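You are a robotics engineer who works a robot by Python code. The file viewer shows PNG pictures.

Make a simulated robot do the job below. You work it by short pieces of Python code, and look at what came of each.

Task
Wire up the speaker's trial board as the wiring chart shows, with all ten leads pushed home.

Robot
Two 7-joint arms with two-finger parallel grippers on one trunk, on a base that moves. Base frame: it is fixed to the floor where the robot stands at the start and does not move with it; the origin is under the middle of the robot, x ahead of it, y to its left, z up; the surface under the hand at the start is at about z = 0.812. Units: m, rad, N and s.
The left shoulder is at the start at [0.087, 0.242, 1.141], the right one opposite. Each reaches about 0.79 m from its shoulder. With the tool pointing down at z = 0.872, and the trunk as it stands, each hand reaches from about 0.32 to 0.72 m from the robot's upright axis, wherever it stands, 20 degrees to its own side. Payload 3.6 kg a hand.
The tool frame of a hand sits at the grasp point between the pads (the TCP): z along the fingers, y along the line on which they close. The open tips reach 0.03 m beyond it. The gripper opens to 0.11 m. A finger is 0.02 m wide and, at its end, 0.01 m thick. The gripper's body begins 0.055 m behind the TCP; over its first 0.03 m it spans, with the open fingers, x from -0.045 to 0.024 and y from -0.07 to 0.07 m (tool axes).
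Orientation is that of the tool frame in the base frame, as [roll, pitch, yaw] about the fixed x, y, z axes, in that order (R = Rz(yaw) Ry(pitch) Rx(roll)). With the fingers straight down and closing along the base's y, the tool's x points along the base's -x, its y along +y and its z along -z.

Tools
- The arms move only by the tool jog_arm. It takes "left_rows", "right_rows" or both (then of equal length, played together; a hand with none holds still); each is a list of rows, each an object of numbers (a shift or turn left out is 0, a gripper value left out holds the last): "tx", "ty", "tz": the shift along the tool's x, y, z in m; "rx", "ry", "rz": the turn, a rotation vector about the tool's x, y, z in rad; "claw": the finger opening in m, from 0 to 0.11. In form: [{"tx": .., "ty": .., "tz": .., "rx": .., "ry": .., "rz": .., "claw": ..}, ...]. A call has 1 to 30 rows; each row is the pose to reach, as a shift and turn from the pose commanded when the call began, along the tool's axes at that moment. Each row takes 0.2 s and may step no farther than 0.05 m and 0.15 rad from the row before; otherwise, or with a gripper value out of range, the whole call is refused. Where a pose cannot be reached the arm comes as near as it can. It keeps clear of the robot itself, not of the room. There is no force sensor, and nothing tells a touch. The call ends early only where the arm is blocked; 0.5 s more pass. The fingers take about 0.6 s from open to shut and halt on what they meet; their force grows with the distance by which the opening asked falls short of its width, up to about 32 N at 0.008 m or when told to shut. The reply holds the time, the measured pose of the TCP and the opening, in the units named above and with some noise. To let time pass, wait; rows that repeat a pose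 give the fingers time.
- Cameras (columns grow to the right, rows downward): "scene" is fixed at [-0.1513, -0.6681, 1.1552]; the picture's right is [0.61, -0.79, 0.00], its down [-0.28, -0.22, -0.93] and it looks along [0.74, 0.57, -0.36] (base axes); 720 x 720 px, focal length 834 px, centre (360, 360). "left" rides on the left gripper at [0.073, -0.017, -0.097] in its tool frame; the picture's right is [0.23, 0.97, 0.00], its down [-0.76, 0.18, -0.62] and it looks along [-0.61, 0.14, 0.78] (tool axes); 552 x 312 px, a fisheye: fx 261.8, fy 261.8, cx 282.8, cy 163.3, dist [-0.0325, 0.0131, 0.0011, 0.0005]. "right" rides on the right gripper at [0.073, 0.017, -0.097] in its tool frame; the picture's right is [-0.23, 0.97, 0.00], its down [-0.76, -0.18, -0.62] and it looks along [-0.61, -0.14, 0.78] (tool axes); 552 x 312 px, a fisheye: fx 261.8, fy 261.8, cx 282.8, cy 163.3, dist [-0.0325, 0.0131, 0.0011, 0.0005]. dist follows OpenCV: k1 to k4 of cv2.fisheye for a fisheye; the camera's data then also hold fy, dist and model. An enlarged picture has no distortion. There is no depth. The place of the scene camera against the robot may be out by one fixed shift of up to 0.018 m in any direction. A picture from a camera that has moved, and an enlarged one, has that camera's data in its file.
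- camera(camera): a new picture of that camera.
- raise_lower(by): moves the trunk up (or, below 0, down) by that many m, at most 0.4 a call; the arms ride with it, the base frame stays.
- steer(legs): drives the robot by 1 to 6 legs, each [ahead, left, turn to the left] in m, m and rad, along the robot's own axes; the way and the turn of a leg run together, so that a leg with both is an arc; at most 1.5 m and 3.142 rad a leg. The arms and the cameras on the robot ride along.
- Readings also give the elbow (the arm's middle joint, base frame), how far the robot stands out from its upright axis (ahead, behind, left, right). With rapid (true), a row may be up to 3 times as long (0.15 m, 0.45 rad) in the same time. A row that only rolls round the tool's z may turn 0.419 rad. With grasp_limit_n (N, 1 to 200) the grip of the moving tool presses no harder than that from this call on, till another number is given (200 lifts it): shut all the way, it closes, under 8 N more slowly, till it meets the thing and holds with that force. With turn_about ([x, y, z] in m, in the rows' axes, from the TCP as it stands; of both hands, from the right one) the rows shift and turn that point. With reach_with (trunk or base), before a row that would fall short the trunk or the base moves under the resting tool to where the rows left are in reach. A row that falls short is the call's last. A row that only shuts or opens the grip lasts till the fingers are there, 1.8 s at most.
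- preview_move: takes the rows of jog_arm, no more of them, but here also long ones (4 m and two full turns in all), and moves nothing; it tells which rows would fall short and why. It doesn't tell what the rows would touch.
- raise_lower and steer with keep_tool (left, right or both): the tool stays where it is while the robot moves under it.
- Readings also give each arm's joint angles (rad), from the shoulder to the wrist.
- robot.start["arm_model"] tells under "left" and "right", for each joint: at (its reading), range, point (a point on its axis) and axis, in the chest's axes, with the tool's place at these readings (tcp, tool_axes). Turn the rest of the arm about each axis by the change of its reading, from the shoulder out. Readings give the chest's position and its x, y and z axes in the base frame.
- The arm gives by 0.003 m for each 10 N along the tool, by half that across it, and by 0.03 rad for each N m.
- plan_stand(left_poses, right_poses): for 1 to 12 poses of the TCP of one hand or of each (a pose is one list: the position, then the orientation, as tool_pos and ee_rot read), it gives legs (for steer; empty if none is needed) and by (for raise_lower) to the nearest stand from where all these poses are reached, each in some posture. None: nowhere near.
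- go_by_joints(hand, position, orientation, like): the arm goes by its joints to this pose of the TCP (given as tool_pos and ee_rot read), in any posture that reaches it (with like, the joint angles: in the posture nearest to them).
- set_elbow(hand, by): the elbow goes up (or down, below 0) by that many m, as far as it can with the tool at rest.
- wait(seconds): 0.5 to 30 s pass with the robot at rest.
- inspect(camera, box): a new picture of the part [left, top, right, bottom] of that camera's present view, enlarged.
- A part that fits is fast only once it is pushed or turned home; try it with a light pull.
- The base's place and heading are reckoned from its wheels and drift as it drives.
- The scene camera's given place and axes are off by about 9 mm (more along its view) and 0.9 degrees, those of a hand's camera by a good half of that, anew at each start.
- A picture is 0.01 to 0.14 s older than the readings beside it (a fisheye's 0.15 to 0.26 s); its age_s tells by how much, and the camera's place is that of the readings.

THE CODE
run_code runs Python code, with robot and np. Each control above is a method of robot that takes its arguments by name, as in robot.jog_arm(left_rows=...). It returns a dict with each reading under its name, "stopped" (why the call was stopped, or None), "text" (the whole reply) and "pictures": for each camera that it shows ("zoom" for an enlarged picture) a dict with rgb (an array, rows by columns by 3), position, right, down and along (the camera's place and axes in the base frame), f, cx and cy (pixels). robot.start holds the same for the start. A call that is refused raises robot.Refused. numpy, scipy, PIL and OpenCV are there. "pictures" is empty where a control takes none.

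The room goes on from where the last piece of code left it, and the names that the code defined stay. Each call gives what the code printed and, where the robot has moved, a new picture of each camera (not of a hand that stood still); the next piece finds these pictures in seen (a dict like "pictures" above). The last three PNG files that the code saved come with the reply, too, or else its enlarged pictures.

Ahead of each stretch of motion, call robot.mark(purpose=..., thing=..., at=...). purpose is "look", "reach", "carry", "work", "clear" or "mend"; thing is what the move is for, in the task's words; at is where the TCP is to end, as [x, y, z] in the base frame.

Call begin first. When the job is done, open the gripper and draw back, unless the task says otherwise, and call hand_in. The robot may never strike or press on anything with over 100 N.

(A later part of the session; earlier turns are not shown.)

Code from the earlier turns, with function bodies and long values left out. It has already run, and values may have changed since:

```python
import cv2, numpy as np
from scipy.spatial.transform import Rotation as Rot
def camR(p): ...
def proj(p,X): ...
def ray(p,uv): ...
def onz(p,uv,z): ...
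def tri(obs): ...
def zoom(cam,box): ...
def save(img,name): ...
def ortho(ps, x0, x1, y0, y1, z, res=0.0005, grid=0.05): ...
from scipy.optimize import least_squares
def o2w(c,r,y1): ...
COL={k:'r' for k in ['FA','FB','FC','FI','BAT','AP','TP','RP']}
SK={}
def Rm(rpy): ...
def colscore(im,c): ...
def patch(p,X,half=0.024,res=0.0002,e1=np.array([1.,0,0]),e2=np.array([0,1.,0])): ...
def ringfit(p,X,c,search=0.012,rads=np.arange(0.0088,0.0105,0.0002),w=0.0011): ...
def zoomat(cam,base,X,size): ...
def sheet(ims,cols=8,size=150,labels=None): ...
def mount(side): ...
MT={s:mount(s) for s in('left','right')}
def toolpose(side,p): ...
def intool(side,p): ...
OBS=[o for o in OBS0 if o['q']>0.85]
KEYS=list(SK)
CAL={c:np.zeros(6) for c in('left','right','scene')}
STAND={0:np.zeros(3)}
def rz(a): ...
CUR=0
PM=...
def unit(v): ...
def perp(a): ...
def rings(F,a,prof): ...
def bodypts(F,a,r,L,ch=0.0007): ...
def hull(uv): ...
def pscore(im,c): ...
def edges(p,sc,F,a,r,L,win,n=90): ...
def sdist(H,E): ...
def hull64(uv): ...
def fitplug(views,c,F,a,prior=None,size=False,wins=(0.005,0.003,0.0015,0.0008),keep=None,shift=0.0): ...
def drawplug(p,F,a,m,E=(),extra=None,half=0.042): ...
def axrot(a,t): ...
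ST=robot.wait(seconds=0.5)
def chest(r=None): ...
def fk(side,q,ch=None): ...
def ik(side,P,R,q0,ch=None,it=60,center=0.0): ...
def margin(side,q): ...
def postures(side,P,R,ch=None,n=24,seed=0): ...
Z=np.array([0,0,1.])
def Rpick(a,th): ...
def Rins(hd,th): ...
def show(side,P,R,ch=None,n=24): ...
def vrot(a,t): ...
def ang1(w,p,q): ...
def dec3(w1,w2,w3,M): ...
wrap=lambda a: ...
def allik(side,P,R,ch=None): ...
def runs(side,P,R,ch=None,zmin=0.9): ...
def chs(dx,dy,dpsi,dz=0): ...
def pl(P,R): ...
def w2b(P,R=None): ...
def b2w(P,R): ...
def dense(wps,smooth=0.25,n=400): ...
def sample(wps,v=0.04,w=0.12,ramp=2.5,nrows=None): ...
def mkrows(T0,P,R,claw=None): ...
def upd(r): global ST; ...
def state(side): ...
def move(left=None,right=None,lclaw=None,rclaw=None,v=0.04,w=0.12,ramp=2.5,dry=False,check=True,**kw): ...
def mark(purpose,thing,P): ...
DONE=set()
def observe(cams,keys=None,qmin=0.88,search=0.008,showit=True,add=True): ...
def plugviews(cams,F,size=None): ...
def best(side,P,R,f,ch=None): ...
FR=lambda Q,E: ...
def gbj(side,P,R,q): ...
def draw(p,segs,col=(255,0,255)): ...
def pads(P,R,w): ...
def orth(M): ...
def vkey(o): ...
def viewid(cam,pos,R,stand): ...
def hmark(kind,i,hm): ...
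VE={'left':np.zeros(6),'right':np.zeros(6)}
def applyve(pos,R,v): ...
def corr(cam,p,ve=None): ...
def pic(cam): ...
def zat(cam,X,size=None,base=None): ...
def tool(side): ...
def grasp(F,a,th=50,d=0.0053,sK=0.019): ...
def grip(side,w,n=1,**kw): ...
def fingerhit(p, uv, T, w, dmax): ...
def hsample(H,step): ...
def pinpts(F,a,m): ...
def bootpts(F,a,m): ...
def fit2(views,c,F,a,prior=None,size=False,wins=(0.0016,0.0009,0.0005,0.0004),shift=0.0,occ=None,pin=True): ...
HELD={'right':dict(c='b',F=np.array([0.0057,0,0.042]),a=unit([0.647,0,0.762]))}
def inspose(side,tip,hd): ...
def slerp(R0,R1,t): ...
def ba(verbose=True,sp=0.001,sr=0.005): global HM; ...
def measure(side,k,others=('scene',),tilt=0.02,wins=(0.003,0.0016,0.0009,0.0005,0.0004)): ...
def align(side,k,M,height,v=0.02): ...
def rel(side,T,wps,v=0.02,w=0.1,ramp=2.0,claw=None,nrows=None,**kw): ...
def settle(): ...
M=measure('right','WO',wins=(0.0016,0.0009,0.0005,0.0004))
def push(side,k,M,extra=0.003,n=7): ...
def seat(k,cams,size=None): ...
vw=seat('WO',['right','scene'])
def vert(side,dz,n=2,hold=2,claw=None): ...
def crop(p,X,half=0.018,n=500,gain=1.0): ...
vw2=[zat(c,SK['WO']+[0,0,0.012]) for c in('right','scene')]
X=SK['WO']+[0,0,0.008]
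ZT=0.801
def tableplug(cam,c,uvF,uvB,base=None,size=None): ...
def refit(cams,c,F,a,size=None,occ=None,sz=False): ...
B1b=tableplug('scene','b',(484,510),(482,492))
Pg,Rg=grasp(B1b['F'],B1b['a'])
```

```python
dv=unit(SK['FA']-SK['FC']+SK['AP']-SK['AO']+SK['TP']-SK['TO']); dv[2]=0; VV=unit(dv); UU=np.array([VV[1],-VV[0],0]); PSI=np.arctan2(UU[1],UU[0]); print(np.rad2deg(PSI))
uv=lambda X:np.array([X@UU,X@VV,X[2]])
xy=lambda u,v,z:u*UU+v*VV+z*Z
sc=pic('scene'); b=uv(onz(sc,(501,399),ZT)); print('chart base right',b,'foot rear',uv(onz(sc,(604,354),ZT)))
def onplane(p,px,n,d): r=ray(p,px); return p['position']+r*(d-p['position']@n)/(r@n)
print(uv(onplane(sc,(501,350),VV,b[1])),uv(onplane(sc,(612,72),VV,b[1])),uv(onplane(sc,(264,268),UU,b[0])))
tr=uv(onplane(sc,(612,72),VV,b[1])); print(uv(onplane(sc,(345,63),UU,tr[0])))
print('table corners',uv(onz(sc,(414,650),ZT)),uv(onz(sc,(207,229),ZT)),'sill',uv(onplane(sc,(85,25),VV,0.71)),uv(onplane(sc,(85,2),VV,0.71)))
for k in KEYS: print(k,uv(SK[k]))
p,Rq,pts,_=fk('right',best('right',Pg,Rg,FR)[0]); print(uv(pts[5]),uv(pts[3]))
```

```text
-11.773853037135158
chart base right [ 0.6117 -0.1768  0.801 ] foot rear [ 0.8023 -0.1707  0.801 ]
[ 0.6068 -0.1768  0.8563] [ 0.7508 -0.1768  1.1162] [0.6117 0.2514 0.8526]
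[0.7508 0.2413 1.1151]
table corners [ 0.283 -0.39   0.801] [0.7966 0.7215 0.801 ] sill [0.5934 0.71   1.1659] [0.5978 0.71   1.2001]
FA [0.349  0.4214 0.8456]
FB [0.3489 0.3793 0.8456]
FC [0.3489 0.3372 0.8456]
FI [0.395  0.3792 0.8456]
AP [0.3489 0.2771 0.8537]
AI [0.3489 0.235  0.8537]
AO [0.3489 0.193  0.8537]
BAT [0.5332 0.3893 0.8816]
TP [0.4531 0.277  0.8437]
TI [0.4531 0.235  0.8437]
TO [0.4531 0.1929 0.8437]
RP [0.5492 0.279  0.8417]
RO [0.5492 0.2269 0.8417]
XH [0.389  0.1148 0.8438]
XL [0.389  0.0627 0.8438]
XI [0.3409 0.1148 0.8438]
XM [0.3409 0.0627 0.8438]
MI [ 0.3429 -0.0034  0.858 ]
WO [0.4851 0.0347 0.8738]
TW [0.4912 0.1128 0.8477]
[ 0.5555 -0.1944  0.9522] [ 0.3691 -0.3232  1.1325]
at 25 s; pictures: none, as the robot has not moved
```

```python
def release(side,w=None):
    c=HELD[side]['c']; w=w or 2*PM[c]['r']+0.009; grip(side,w); HELD.pop(side)
P0,R0=tool('right'); mark('clear','blue speaker lead',P0-0.05*R0[:,2]); release('right')
mark('reach','blue speaker lead, second plug',Pg)
wps=[(P0-0.06*R0[:,2],R0),(np.array([0.39,-0.22,1.0]),slerp(R0,Rg,0.42)),(Pg+[0,0.01,0.10],slerp(R0,Rg,0.93)),(Pg+[0,0,0.04],Rg)]
VE['right']*=0
r=move(right=wps,rclaw=([0,0.3,0.6],[0.024,0.024,0.029])); settle()
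T=tool('right'); o=refit(['right'],'b',B1b['F'],B1b['a'],size=120); o2=refit(['scene'],'b',B1b['F'],B1b['a'])
z1=zat('scene',T[0]+T[1]@[0,0,0.03],100)
save(sheet(o['vis']+o2['vis']+[draw(z1,pads(*T,ST['right_grip_width']+0.0015))],3,520),'fit.png')
```

```text
right grip 0.0244
right P [ 0.3818 -0.3805  0.8694] z [-0.6507 -0.4062 -0.6415] grip 0.0294 q [1.395, 0.627, -2.098, 1.187, 2.4, -2.154, 0.78] elb [0.3064, -0.4049, 1.179]
   err mm [ 1.0905  0.1546 -0.5081] rot mrad [0.273 2.133 0.962]
b [ 0.3531 -0.397   0.8084] [-0.8468 -0.5319  0.0085] yaw -147.9 ['145/0.04']
b [ 0.3507 -0.3994  0.8085] [-0.8481 -0.5297  0.005 ] yaw -148.0 ['101/0.04']
at 31 s; pictures: scene, right, fit.png
```

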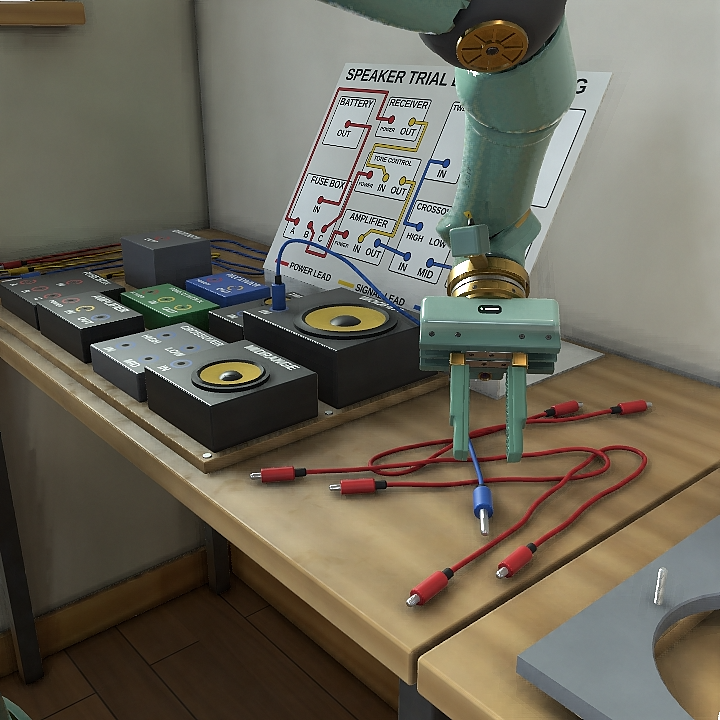

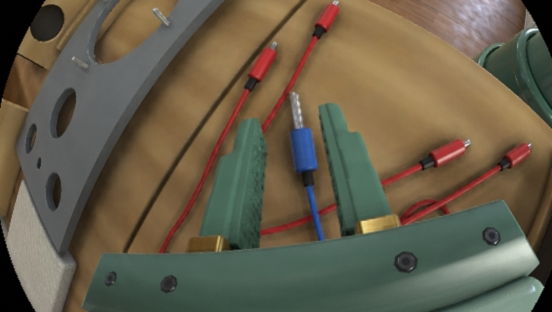

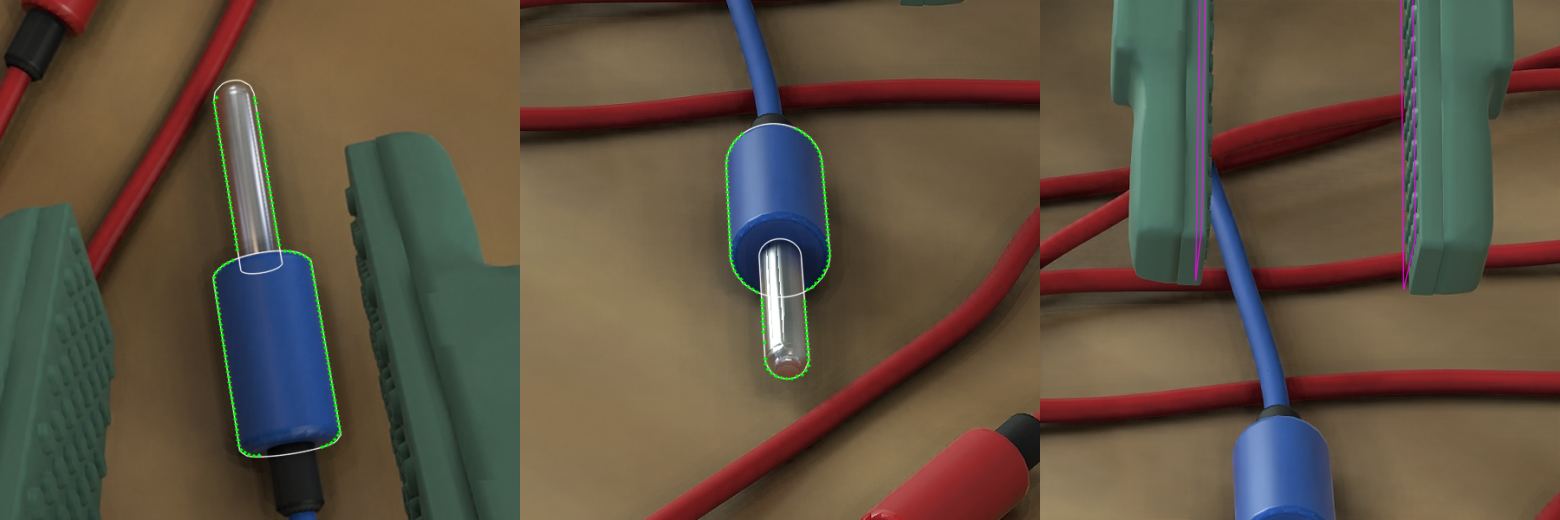

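```python
ZT=0.7997
def pick(side,c,o,th=50,d=None,sK=0.019,name='lead',cams=None):
    d=d or PM[c]['r']-0.002
    T=tool(side); Pg,Rg=grasp(o['F'],o['a'],th,d,sK); mark('reach',name,Pg)
    P,R=sample([T,(Pg+[0,0,0.012],Rg),(Pg,Rg)],0.02,0.1,2.0); P=np.vstack([P,P[-1]]); R=np.concatenate([R,R[-1:]])
    r=upd(robot.jog_arm(**{side+'_rows':mkrows(T,P,R)}))
    if r['stopped']: print(r['text']); return
    grip(side,0.0); t=np.deg2rad(th); a=np.array([np.cos(t),0,np.sin(t)])
    HELD[side]=dict(c=c,F=Rg.T@(o['F']-Pg),a=a,name=name); return inhand(side)
def inhand(side,others=(),size=None,tilt=0.015,sF=0.0012,store=True,wins=(0.003,0.0016,0.0009,0.0005,0.0004)):
    h=HELD[side]; m=PM[h['c']]; T=tool(side); F=T[0]+T[1]@h['F']; a=T[1]@h['a']; cen=F+a*(m['pl']-m['L'])/2
    vw=[z for z in [zat(side,cen,size or (135 if h['c']=='b' else 110))]+[zat(c,cen) for c in others] if z is not None]
    def prior(F2,a2): return np.r_[(T[1].T@(F2-T[0])-h['F'])/[sF,0.0004,sF],(T[1].T@a2-h['a'])/[tilt,0.01,tilt]]
    o=fit2(vw,h['c'],F,a,prior=prior,occ=[(T,2*m['r']-0.0005)],wins=wins,shift=[0]+[0.0015]*(len(vw)-1))
    Ft,at=T[1].T@(o['F']-T[0]),T[1].T@o['a']; print('in tool',Ft,at,'was',h['F'],h['a'],o['info'],np.round(o['sh'][1:].ravel()*1000,1))
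    if store: h['F'],h['a']=Ft,at
    save(sheet(o['vis'],len(vw),520),'fit.png'); return o
o=refit(['right'],'b',o['F'],o['a'],size=120)
o=pick('right','b',o,name='blue speaker lead, second plug')
```

```text
b [ 0.353  -0.3972  0.8072] [-0.8461 -0.533  -0.0093] yaw -147.8 ['149/0.02']
right grip 0.0133
in tool [ 0.0067 -0.0002  0.0405] [ 0.6299 -0.0099  0.7766] was [ 0.0064 -0.      0.0407] [0.6428 0.     0.766 ] ['83/0.02'] []
at 33 s; pictures: scene, right, fit.png
```

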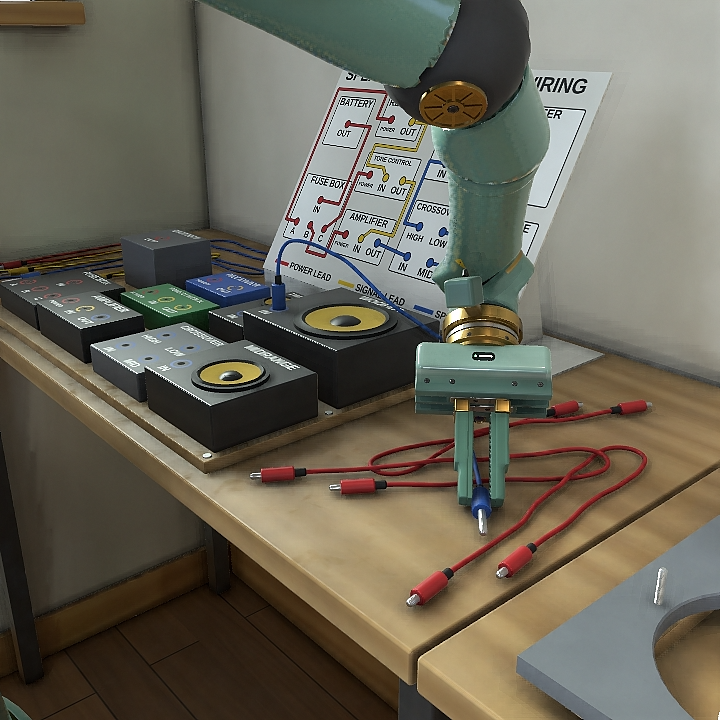

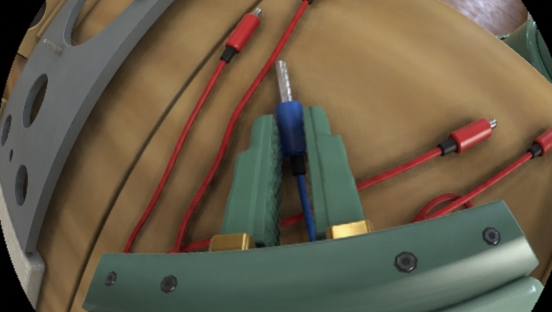

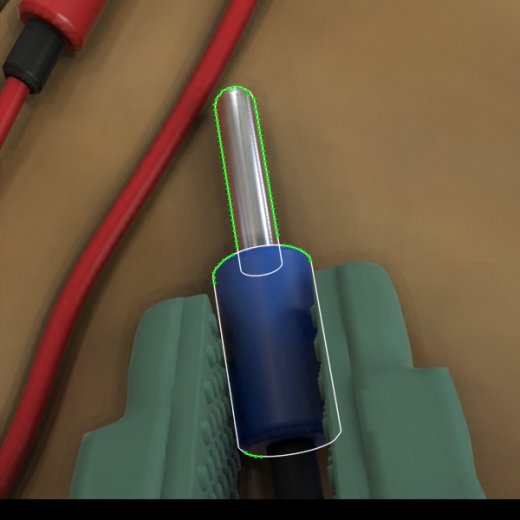

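```python
def loc(side,keys=None,qmin=0.8,search=0.008,showit=True):
    # this view's small pose error, from the rings that it sees
    VE[side]=np.zeros(6); o=observe([side],keys,qmin=qmin,search=search,add=False,showit=showit)
    if not o: print('no rings'); return o
    C=CAL[side]; dR=Rot.from_rotvec(C[3:]).as_matrix(); s=STAND[CUR]; X=np.array([w2b(SK[x['k']]) for x in o]); D=np.array([x['d'] for x in o]); pos,R=o[0]['pos'],o[0]['R']; lv=R@(MT[side][1].T@(-MT[side][0]))
    def res(v):
        d=X-pos-v[:3]; d=d-np.cross(v[3:],d); c=(d@R-C[:3])@dR; n=np.linalg.norm(c,axis=1,keepdims=True); return (c/n-D)*n
    sol=least_squares(lambda v:np.r_[(res(v)/0.0001).ravel(),(v[:3]+np.cross(v[3:],lv))/0.0012,v[3:]/0.004],np.zeros(6),loss='soft_l1',f_scale=2,x_scale=0.001)
    VE[side]=sol.x; print('loc',[x['k'] for x in o],np.round(np.r_[sol.x[:3]+np.cross(sol.x[3:],lv),sol.x[3:]]*1000,1),'res',np.round(np.linalg.norm(res(sol.x),axis=1)*1000,2)); return o
HELD['right']['a']=unit([0.636,0,0.771])
P0,R0=tool('right'); Ph,Rh=inspose('right',SK['XL']+[0,0,0.007],5)
wps=[(P0+[0.0,0,0.06],slerp(R0,Rh,0.08)),(np.array([0.365,-0.22,0.97]),slerp(R0,Rh,0.6)),(Ph+[-0.003,-0.03,0.045],Rh),(Ph,Rh)]
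mark('carry','blue speaker lead',Ph)
r=move(right=wps,v=0.035,w=0.11)
if r: settle(); o=loc('right'); OBS.extend(o); M=measure('right','XL')
```

```text
right P [ 0.3713 -0.0207  0.9164] z [ 0.6327  0.058  -0.7722] grip 0.0133 q [1.3, 0.26, -1.984, 2.096, 0.981, -1.932, 2.585] elb [0.3347, -0.2966, 1.142]
   err mm [-1.7093 -1.0607  0.0435] rot mrad [1.1616 1.35   2.5367]
loc ['AP', 'AO', 'TP', 'TI', 'TO', 'RO', 'XH', 'XL', 'XI', 'MI'] [-0.6 -0.3 -1.3  0.2 -1.   0. ] res [0.01 0.08 0.08 0.04 0.02 0.05 0.03 0.01 0.04 0.01]
right ring q 0.92 off [-0.01  0.    0.  ]
scene ring q 0.95 off [0.06 0.05 0.  ]
tip - socket mm [-2.73 -1.29  5.31] axis [-0.0115 -0.0002 -0.9999] in tool [ 0.0069 -0.0001  0.0403] [0.6442 0.0004 0.7649] ['73/0.05', '91/0.07'] [ 0.04 -0.02  0.04]
at 37 s; pictures: scene, right, rings.png, meas.png
```

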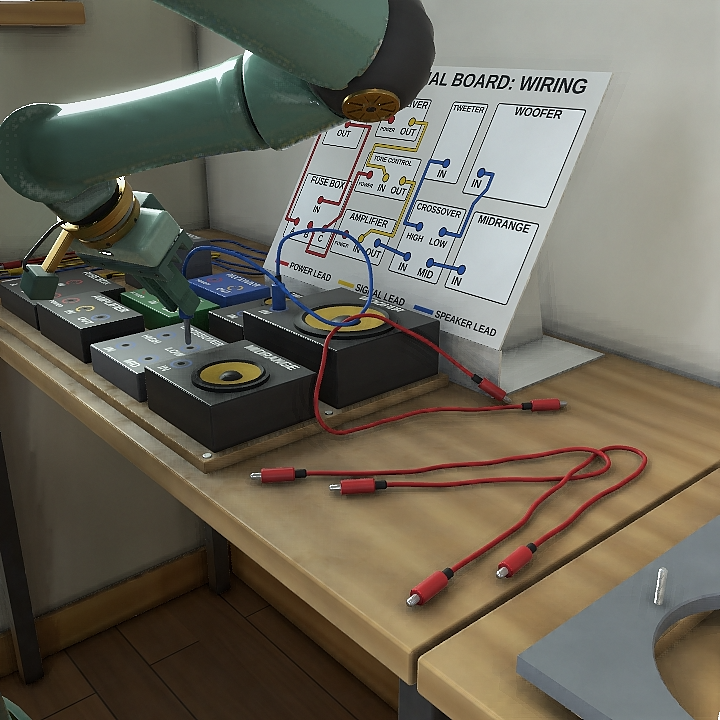

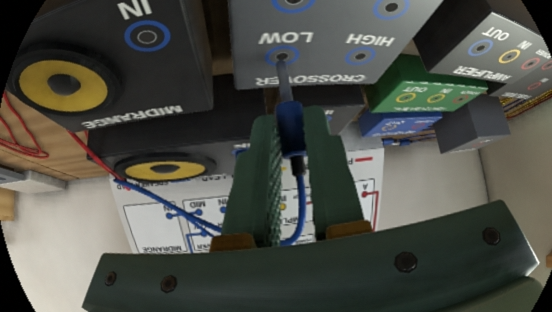

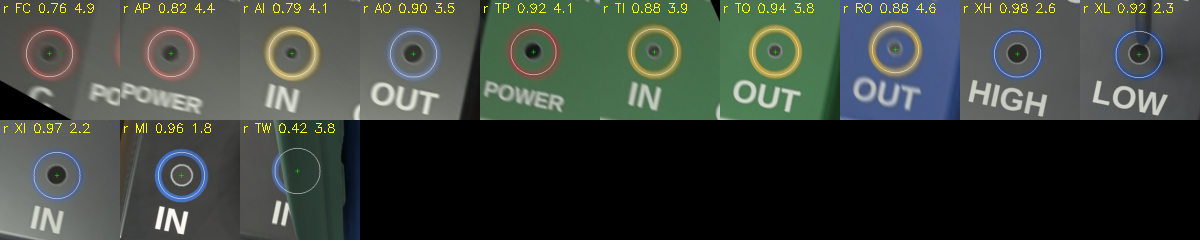

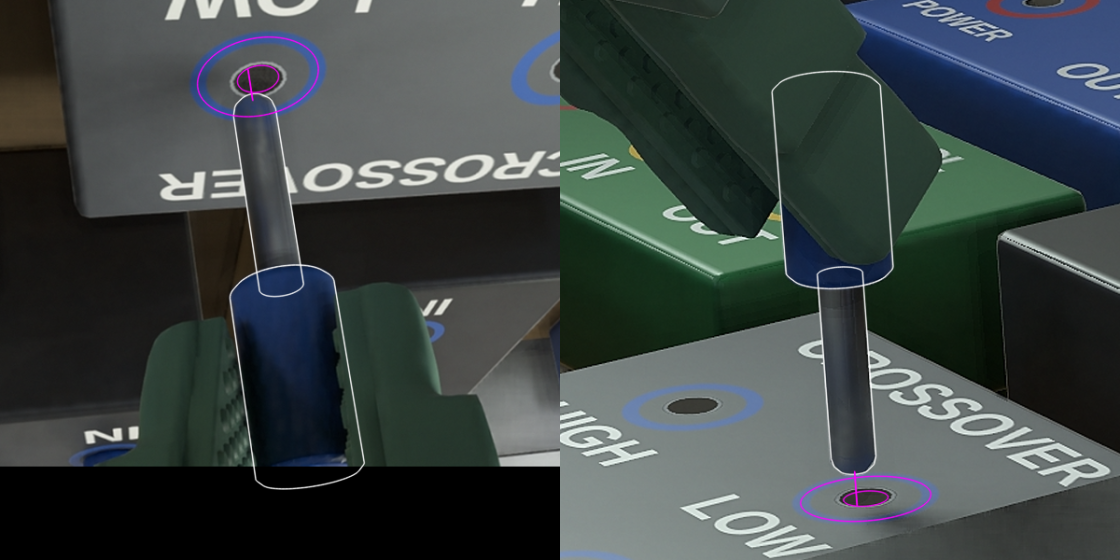

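```python
def pulltest(side,k,cams,up=0.0042):
    X=SK[k]+[0,0,0.008]; v1=[z for z in(zat(c,SK[k]+[0,0,0.012]) for c in cams) if z is not None]
    mark('work','light pull on the '+HELD[side].get('name','lead'),tool(side)[0]+[0,0,0.001]); vert(side,up)
    v2=[z for z in(zat(c,SK[k]+[0,0,0.012]) for c in cams) if z is not None]
    save(sheet([crop(p,X) for pr in zip(v1,v2) for p in pr],4 if len(v1)>1 else 2,390),'seat.png')
r=push('right','XL',M); vw=seat('XL',['right','scene'])
```

```text
asked [  1.9744   1.2769 -38.5443] reading moved [  1.9   0.8 -35.7] grip 0.0133
at 40 s; pictures: scene, right, seat.png
```

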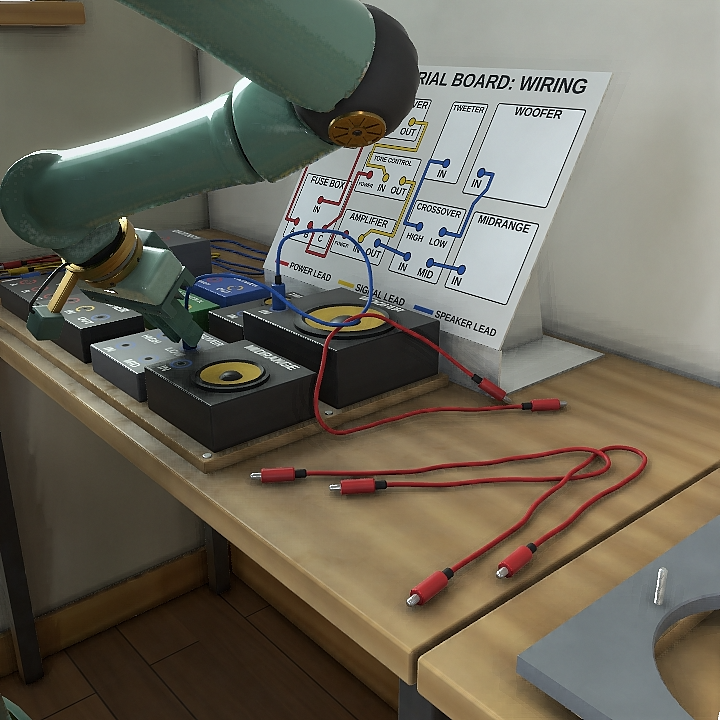

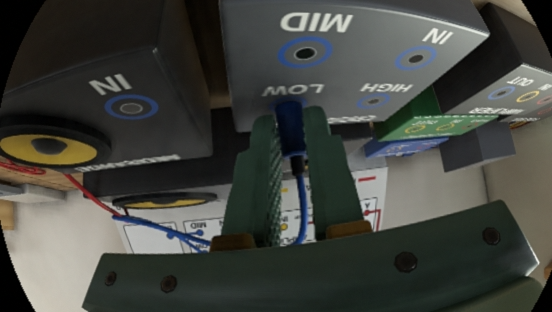

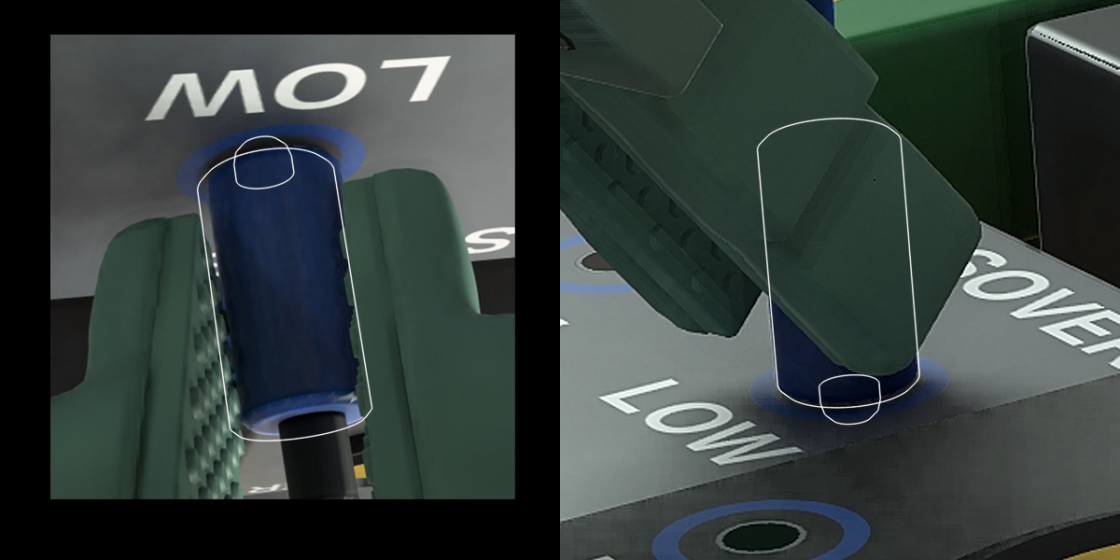

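```python
X=SK['XL']+[0,0,0.004]; settle()
v=[zat(c,SK['XL']+[0,0,0.012]) for c in('right','scene')]; w_=zat('scene',SK['WO']+[0,0,0.012])
save(sheet([crop(v[0],X,0.014),crop(v[1],X,0.014,gain=1.6),crop(w_,SK['WO']+[0,0,0.004],0.014,gain=1.6),zoom('scene',[290,280,410,360])['rgb']],2,600),'seat.png')
```

```text
at 40 s; pictures: scene, seat.png
```

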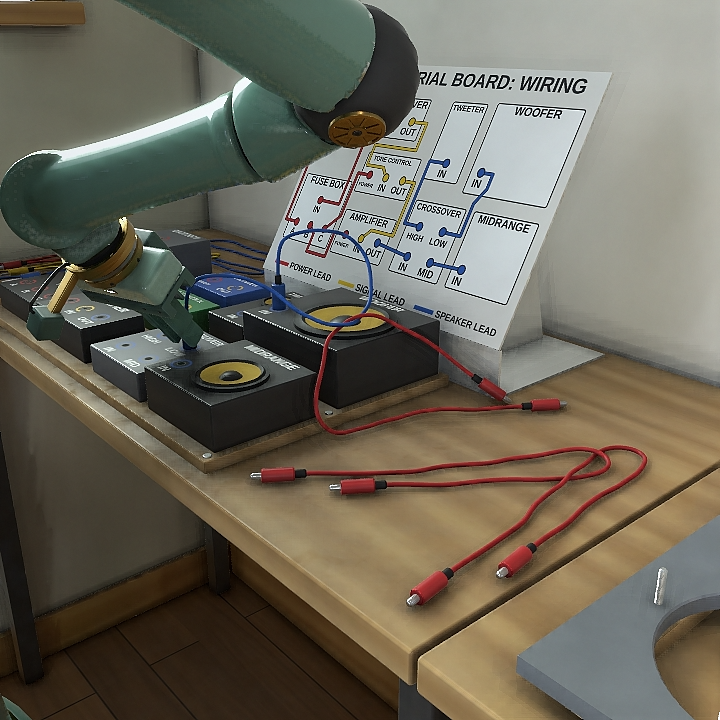

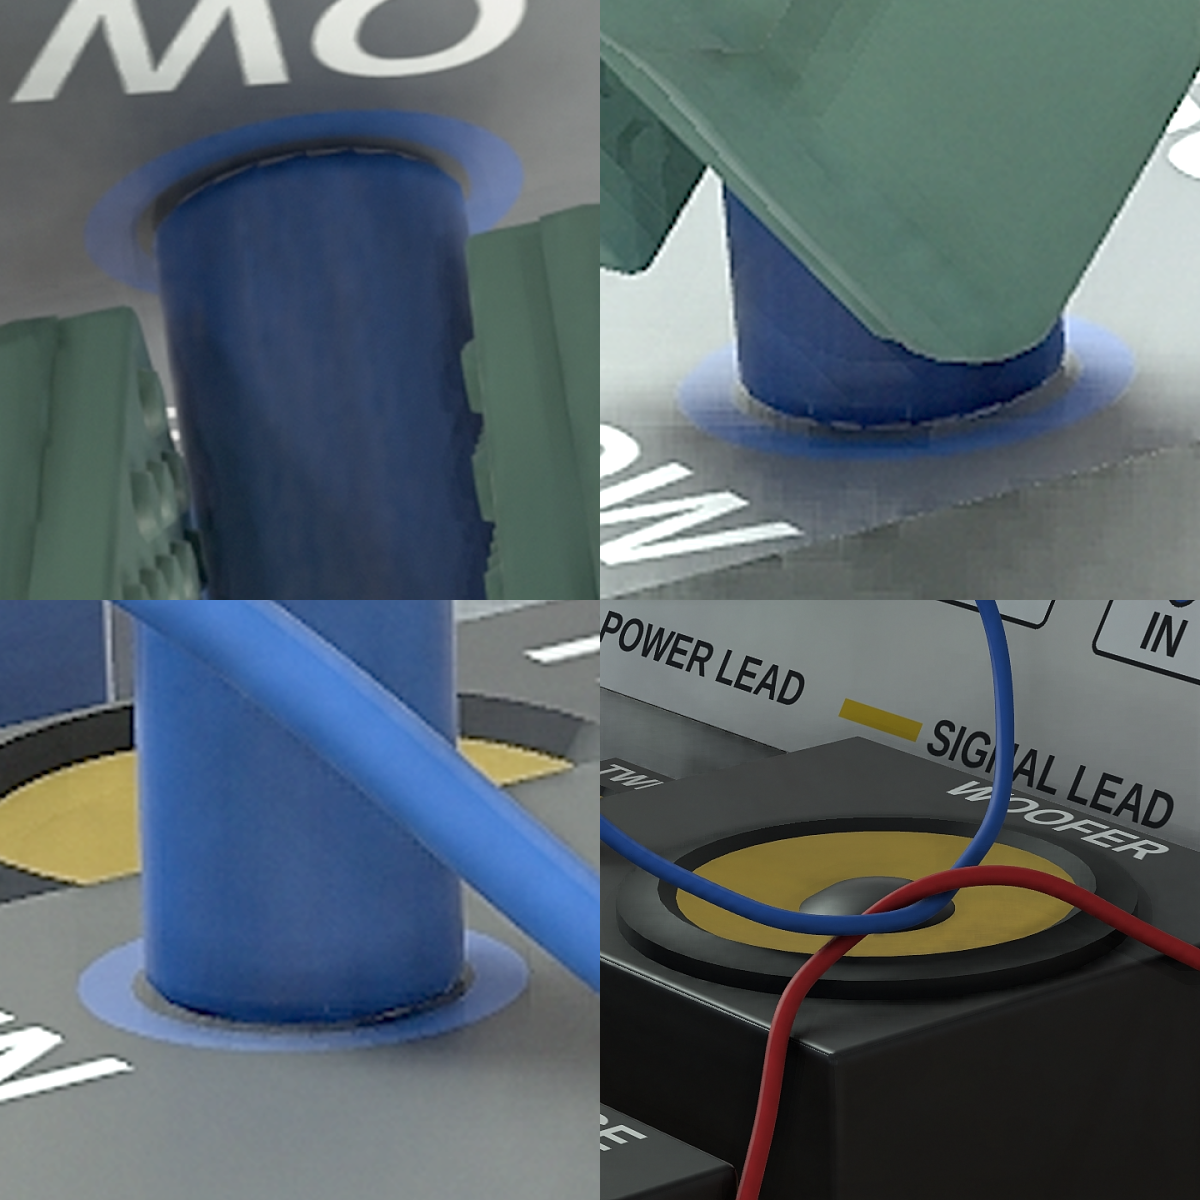

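```python
pulltest('right','XL',['right','scene'])
```

```text
reading moved [ 0.4 -0.1  0.2]
at 41 s; pictures: scene, seat.png
```

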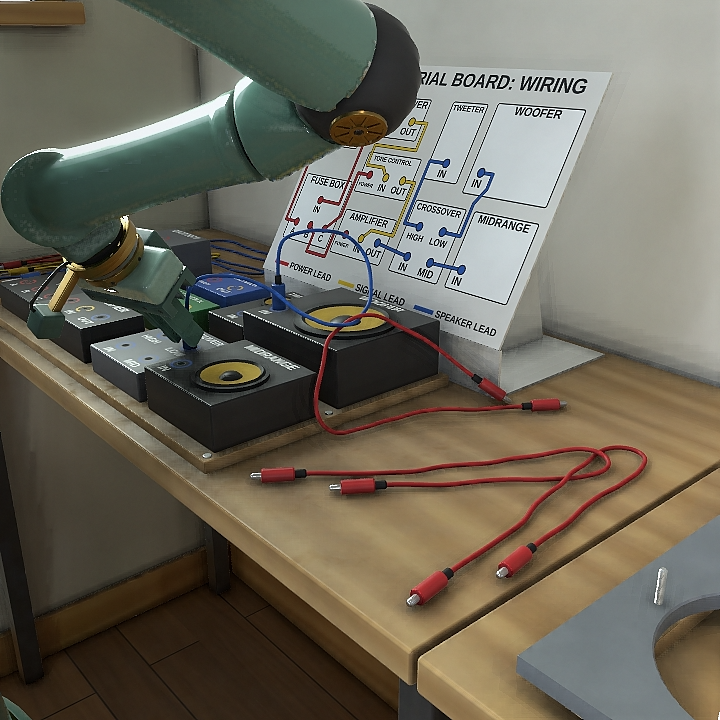

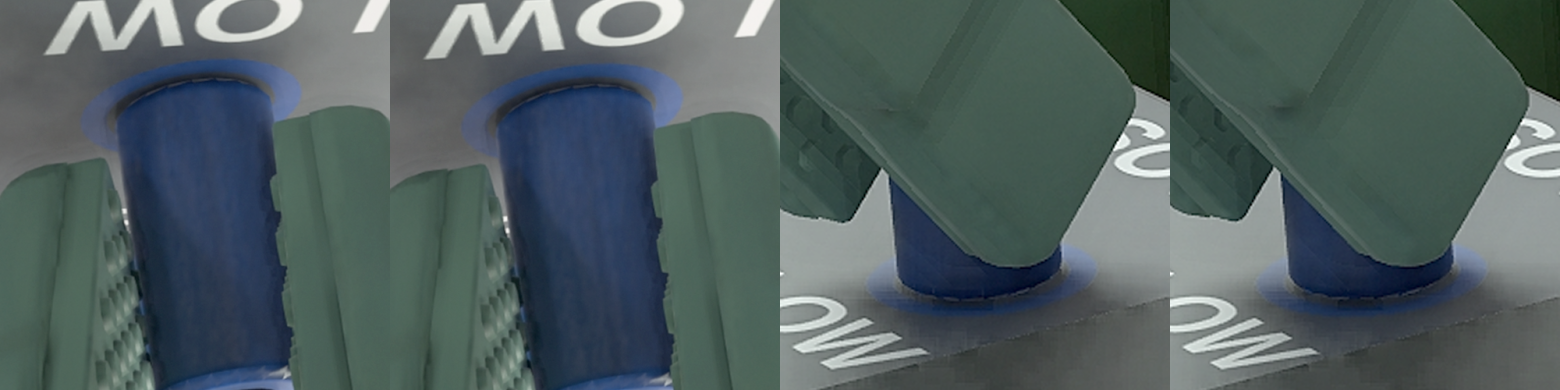

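```python
DONE.add('XL'); sol=ba(); o=loc('left',showit=False)
bl=pic('left')
ZL=[zat('left',xy(u,v,0.8),100,bl) for u in(0.33,0.47,0.6,0.72) for v in(0.36,0.5,0.64)]
def orthouv(ps,u0,u1,v0,v1,z,res=0.0005,grid=0.05):
    Rw=np.stack([UU,VV,Z]); qs=[]
    for p in ps:
        if p is None: continue
        q=dict(p); q['position']=Rw@p['position']; q['right'],q['down'],q['along']=(Rw@camR(p)).T; qs.append(q)
    return ortho(qs,u0,u1,v0,v1,z,res,grid)
save(orthouv(ZL,0.26,0.83,0.24,0.78,0.806,0.0005),'oL.png')
z1=zat('scene',xy(0.62,0.5,0.81),120)
save(sheet([z1['rgb'],zat('left',xy(0.65,0.52,0.8),50,bl)['rgb']],2,700),'cross.png')
```

```text
cost 19.6 rms 0.04 max 0.11 hand res max 1.5
left [ -2.   -3.7  15.3 -12.8   0.7 -11.7] sd [0.2 0.5 0.5 2.6 1.4 1. ]
right [-4.2 -2.6 11.6 -7.  -1.8 -7.7] sd [0.1 0.5 0.6 2.5 1.2 1. ]
scene [ 1.5 -0.5  5.4 -7.1 -1.2  2.8] sd [1.5 1.3 1.7 1.4 1.7 1.4]
hand [ 0.0233 -0.0646  0.0251  0.0458  0.0558  0.0298  0.0099] WO [ 0.4821 -0.0649  0.8743] {}
   right [ 0.33   -0.3189  1.1695] [-0.1  0.3 -0.4  1.3 -5.3 13.2]
   right [ 0.343  -0.0483  0.9795] [-0.  -0.2 -0.   0.9 -0.7 -2.4]
   right [ 0.2525 -0.0143  0.9446] [-0.3 -0.2 -1.   0.4 -0.9 -0.1]
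loc ['FA', 'FB', 'FC', 'FI', 'AP', 'AI', 'AO', 'BAT', 'TP', 'TI', 'TO', 'RP', 'XH', 'XI', 'XM', 'TW'] [-0.4  0.4 -0.2 -1.1 -0.9  0. ] res [0.02 0.04 0.05 0.07 0.12 0.07 0.06 0.24 0.1  0.07 0.02 0.19 0.02 0.02 0.02 0.09]
at 41 s; pictures: oL.png, cross.png
```

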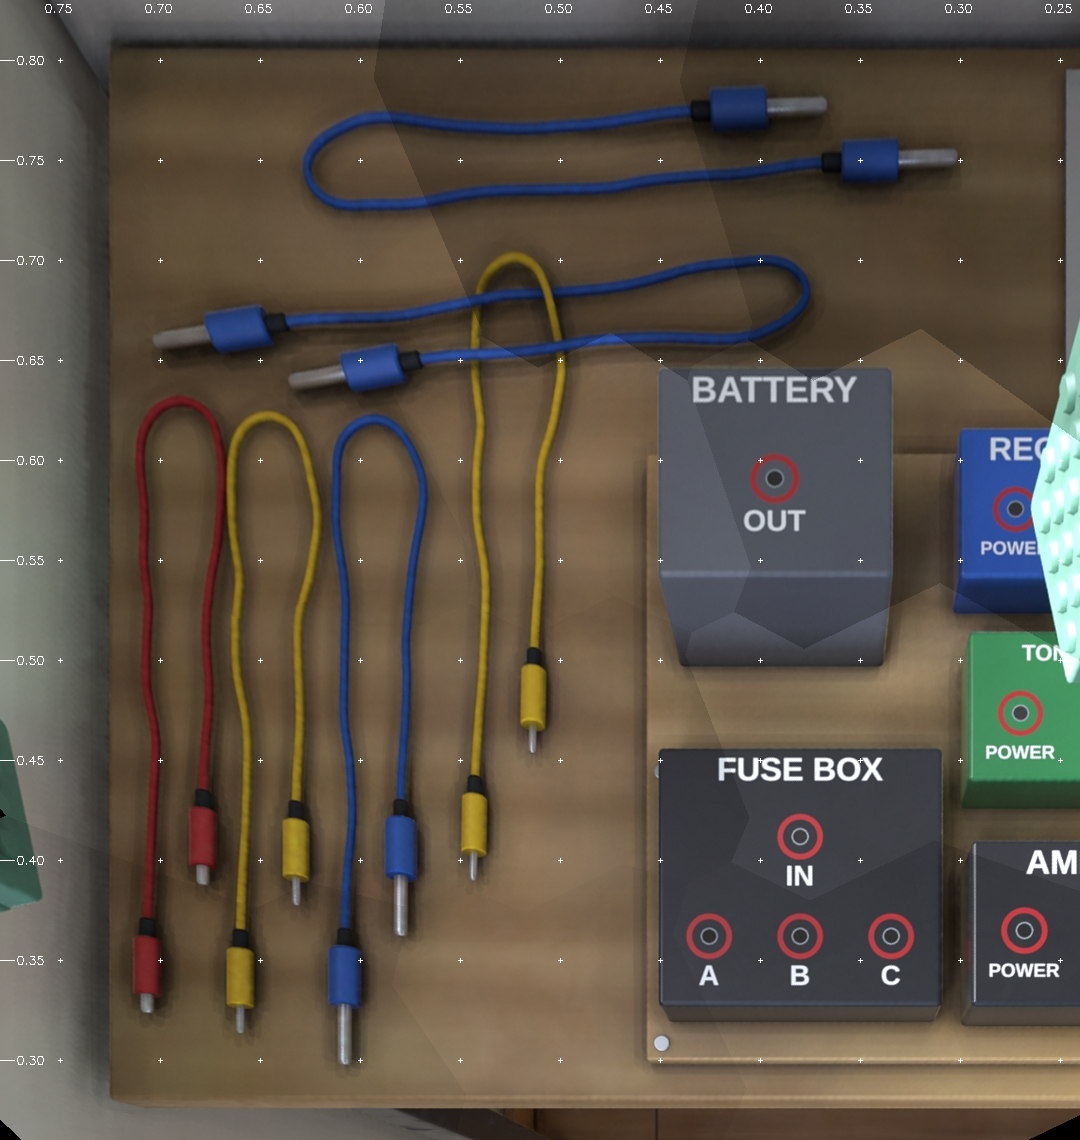

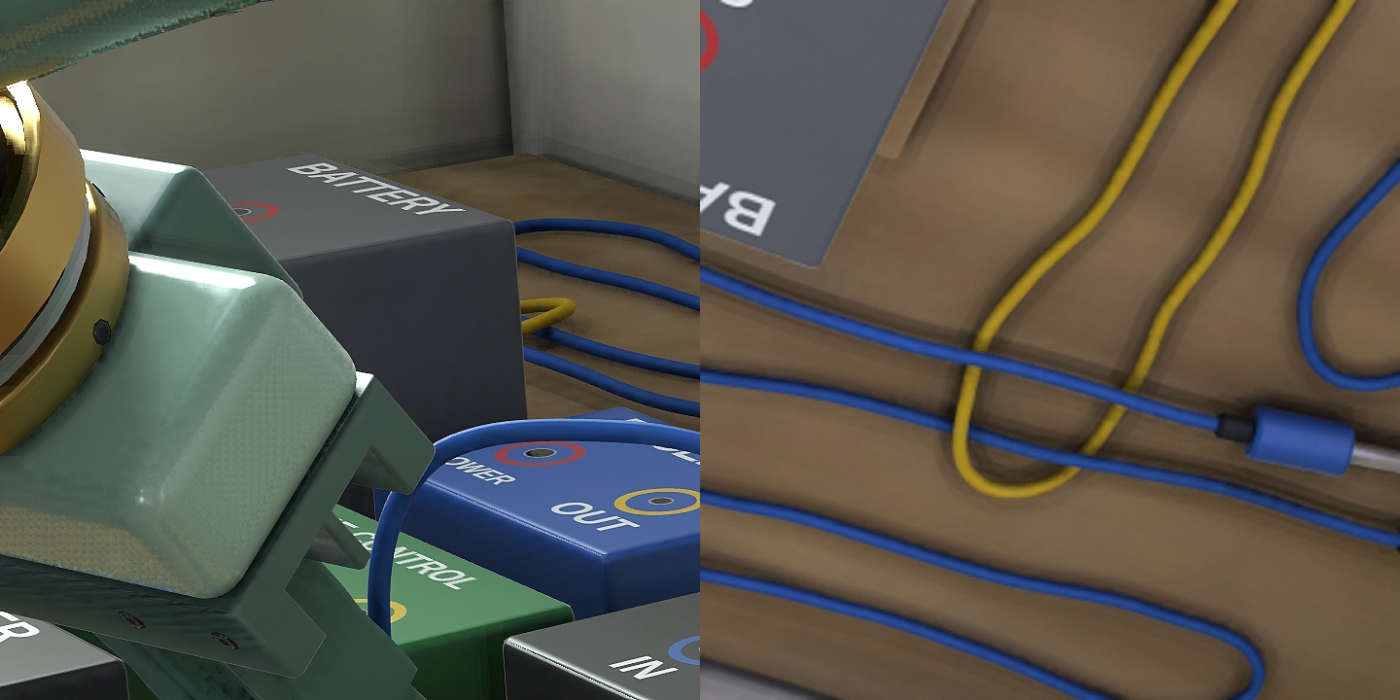

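```python
za=zoom('scene',[160,0,280,120]); zl=zoom('left',[260,190,350,280]); zw=corr('left',dict(zoom('left',[0,0,330,160]),stand=0,ve=VE['left']))
circ=[rings(np.array([0,0,z]),Z,[(0,r)]) for z,r in((0.8,0.13),(0.8,0.16))]
im=draw(zw,circ[:1]); zw2=dict(zw,rgb=im); im=draw(zw2,circ[1:],(255,255,0))
save(sheet([za['rgb'],zl['rgb'],im],3,552),'wall.png')
def trunk(h): # chest place for a trunk height h above the start's
    pit=0.19-0.85*h; return np.array([0.0681-0.292*h,0,1.144+h]),Rot.from_euler('y',pit).as_matrix()
def chuv(u,v,hd,h):
    cp,cR=trunk(h); R=rz(PSI+np.deg2rad(hd)); return R@cp+xy(u,v,0),R@cR
def runsuv(side,P,R,ch,zmin=0.9,mm=0.12):
    Q,E,m=allik(side,P,R,ch); Eu=np.c_[E@UU,E@VV,E[:,2]]; k=(E[:,2]>zmin)&(Eu[:,1]<0.66); Q,Eu,m=Q[k],Eu[k],m[k]
    if not len(Q): print('    none'); return
    br=np.r_[0,np.where(np.abs(np.diff(Q,axis=0)).max(1)>0.6)[0]+1,len(Q)]
    for a,b in zip(br[:-1],br[1:]):
        j=a+m[a:b].argmax()
        if m[j]>mm: print('   ',np.round(Q[j],2),np.round(Eu[j],2),'m %.2f n %d'%(m[j],b-a))
Pg,Rg=grasp(xy(0.328,0.608,0.807),-UU)
for st in[(0.03,0.12,0,0.12),(0.05,0.2,0,0.12),(0.03,0.12,0,0.0)]:
    print('B2b',st); runsuv('left',Pg,Rg,chuv(*st))
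    HELD['left']=dict(c='b',F=np.array([0.0064,0,0.0407]),a=unit([0.643,0,0.766]))
    print(' high'); runsuv('left',*inspose('left',xy(0.42,0.33,1.27),-12-35),chuv(*st))
    print(' XH'); runsuv('left',*inspose('left',SK['XH']-[0,0,0.03],-12-35),chuv(*st))
HELD.pop('left')
```

```text
B2b (0.03, 0.12, 0, 0.12)
    [ 1.13  0.77 -1.85  0.71 -2.13  2.15  2.32] [0.29 0.56 1.13] m 0.67 n 22
    [1.18 0.13 1.99 0.71 0.34 1.93 1.76] [0.35 0.43 1.11] m 0.53 n 40
    [ 0.98  0.77 -1.45  0.71  2.33 -2.34  0.8 ] [0.27 0.56 1.11] m 0.52 n 29
    [ 1.18  0.13  1.99  0.71 -1.55 -1.93 -0.13] [0.35 0.43 1.11] m 0.53 n 40
 high
    [-0.75  1.93  1.63  2.24  2.4  -1.62  1.01] [0.18 0.64 1.35] m 0.27 n 21
    [ 1.47  0.83 -0.35  2.24 -2.54  2.59  2.75] [0.3  0.58 1.25] m 0.25 n 6
    [ 1.56  0.95 -0.5   2.24  2.56 -2.31  1.49] [0.28 0.61 1.27] m 0.27 n 19
 XH
    [-0.09  0.07 -0.66  2.12  2.64  1.46  2.75] [0.05 0.37 0.95] m 0.22 n 6
    [ 0.41  0.45 -1.2   2.12  2.73  1.48 -2.85] [0.19 0.47 0.99] m 0.13 n 20
    [-0.24 -0.15 -0.49  2.12  2.62  1.43  2.46] [0.01 0.3  0.96] m 0.24 n 12
    [-0.09  0.07 -0.66  2.12  0.35 -1.46  0.45] [0.05 0.37 0.95] m 0.39 n 46
    [-0.15  0.   -0.6   2.12  0.33 -1.45  0.34] [0.03 0.35 0.95] m 0.39 n 12
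B2b (0.05, 0.2, 0, 0.12)
    [ 0.93  0.85 -1.44  1.13 -2.44  2.31  2.57] [0.28 0.66 1.11] m 0.43 n 21
    [ 1.35 -0.1   2.25  1.13  0.3   1.62  1.92] [0.39 0.43 1.15] m 0.30 n 33
    [ 0.89  0.85 -1.37  1.13  2.4  -2.36  1.16] [0.27 0.66 1.11] m 0.47 n 25
    [ 1.35 -0.1   2.25  1.13 -1.87 -1.62 -0.25] [0.39 0.43 1.15] m 0.30 n 33
 high
    [-0.04  2.3   0.86  2.31 -1.27  1.02 -2.8 ] [0.15 0.66 1.48] m 0.20 n 6
    [-0.04  2.3   0.86  2.31  2.41 -1.02  0.89] [0.15 0.66 1.48] m 0.21 n 8
    [ 1.64  0.64 -0.56  2.31  2.65 -2.55  1.97] [0.36 0.61 1.28] m 0.21 n 8
 XH
    [ 0.55  0.23 -1.42  1.97  2.62  1.62 -2.72] [0.24 0.48 0.99] m 0.25 n 20
    [-0.15 -0.15 -0.77  1.97  2.43  1.41  2.77] [0.05 0.37 0.96] m 0.23 n 12
    [ 0.26  0.14 -1.15  1.97  0.31 -1.57  1.05] [0.17 0.46 0.96] m 0.54 n 49
    [-0.02 -0.04 -0.88  1.97  0.16 -1.48  0.64] [0.09 0.41 0.95] m 0.36 n 12
B2b (0.03, 0.12, 0, 0.0)
    [ 1.66  1.14 -2.07  1.38 -2.16  2.31  2.49] [0.27 0.63 1.11] m 0.49 n 12
    [ 1.72 -0.02  2.17  1.38  0.14  1.6   1.69] [0.43 0.38 1.11] m 0.39 n 34
    [ 1.72  1.12 -2.17  1.38  2.68 -2.26  1.  ] [0.27 0.63 1.12] m 0.18 n 12
    [ 1.72 -0.02  2.17  1.38 -2.05 -1.6  -0.5 ] [0.43 0.38 1.11] m 0.39 n 34
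 high
    [-0.95  2.27  2.41  1.93 -2.2   2.5   2.83] [0.3  0.59 1.25] m 0.16 n 10
    [ 0.43  2.36  0.56  1.93 -0.93  1.38  2.82] [0.09 0.57 1.37] m 0.19 n 15
    [ 2.15  0.84 -0.67  1.93 -2.29  2.59  2.77] [0.31 0.58 1.25] m 0.23 n 11
 XH
at 41 s; pictures: wall.png
```

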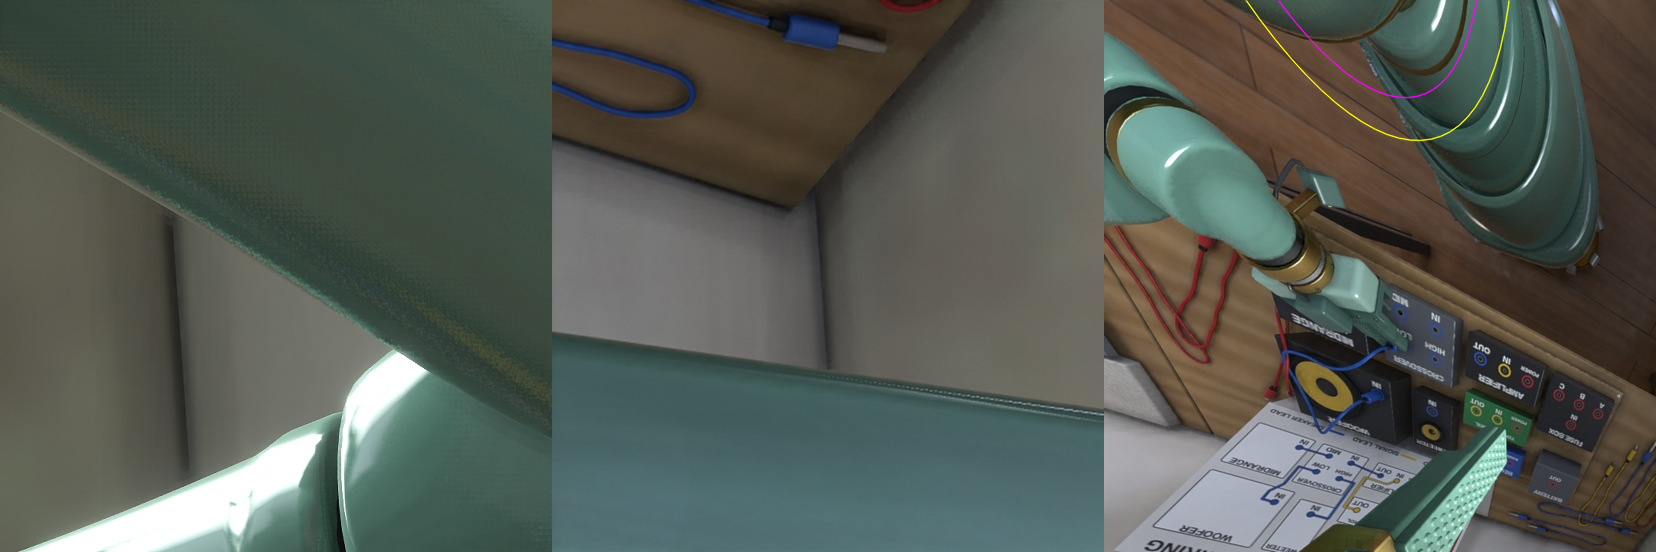

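```python
sa=corr('scene',za); sl=corr('left',dict(zl,stand=0,ve=VE['left']))
def vline(obs):
    A=[];b=[]
    for p,px in obs: d=ray(p,px); n=unit([-d[1],d[0]]); A.append(n); b.append(n@p['position'][:2])
    X=np.linalg.lstsq(np.array(A),np.array(b),rcond=None)[0]; return uv(np.r_[X,0])
k=720/552; print('wall corner',vline([(sa,(174*k,230*k)),(sa,(188*k,465*k)),(sl,(265,200)),(sl,(276,365))]))
zs1=zat('left',xy(0.55,0.71,1.18),160); save(sheet([zs1['rgb'],zoom('left',[400,130,552,312])['rgb']],2,552),'wall.png')
def feas(side,poses,ch,q0=None,vmax=0.66,f=None,step=0.45,verbose=True):
    prev=None; hist=[]
    for n,(P,R) in enumerate(poses):
        Q,E,m=allik(side,P,R,ch); k=(E[:,2]>0.93)&(E@VV<vmax)
        if f is not None and n==0: k&=f(Q,E)
        Q,E,m=Q[k],E[k],m[k]
        if not len(Q): print('  no posture at',n,uv(P)); return None
        if prev is None:
            sc=m.copy() if q0 is None else np.where(np.abs(Q-q0).max(1)<0.5,m,-1); bp=np.zeros(len(Q),int)
        else:
            D=np.abs(Q[:,None]-prev[0][None]).max(2); S=np.where(D<step,prev[1][None]-0.01*D,-1); bp=S.argmax(1); sc=np.minimum(S.max(1),m)
        if sc.max()<=0: print('  broken at',n,uv(P)); return None
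        prev=(Q,sc); hist.append((Q,E,bp))
    j=prev[1].argmax(); mg=prev[1][j]; out=[]
    for Q,E,bp in hist[::-1]: out.append((Q[j],uv(E[j]))); j=bp[j]
    out=out[::-1]
    if verbose:
        print('  margin %.2f'%mg)
        for q,e in out[::max(1,len(out)//4)]+out[-1:]: print('    ',np.round(q,2),np.round(e,2))
    return mg,out
def poses(wps): P,R=sample(wps,0.03,0.09,1.0); return [wps[0][:2]]+list(zip(P,R))
H0=np.rad2deg(PSI)
def RI(hd,th=50): return Rins(H0+hd,th)
Pg,Rg=grasp(xy(0.328,0.608,0.807),-UU)
lift=[(Pg,Rg),(Pg+[0,0,0.1],slerp(Rg,RI(0),0.1)),(xy(0.39,0.56,1.12),slerp(Rg,RI(-5),0.55)),(xy(0.40,0.48,1.29),slerp(Rg,RI(-15),0.9)),(xy(0.42,0.30,1.34),RI(-35))]
HELD['left']=dict(c='b',F=np.array([0.0064,0,0.0407]),a=unit([0.643,0,0.766])); PX=inspose('left',SK['XH']-[0,0,0.03],H0-35); HELD.pop('left')
for st in[(0.045,0.10,0,0.12),(0.02,0.10,-10,0.12),(0.0,0.13,-10,0.12)]:
    print(st); feas('left',poses(lift+[(xy(0.36,0.25,1.1),RI(-35)),PX]),chuv(*st),f=FR)
```

```text
wall corner [0.8197 0.7501 0.    ]
(0.045, 0.1, 0, 0.12)
  no posture at 26 [0.396  0.28   1.2442]
(0.02, 0.1, -10, 0.12)
  no posture at 26 [0.396  0.28   1.2442]
(0.0, 0.13, -10, 0.12)
  no posture at 26 [0.396  0.28   1.2442]
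at 41 s; pictures: wall.png
```

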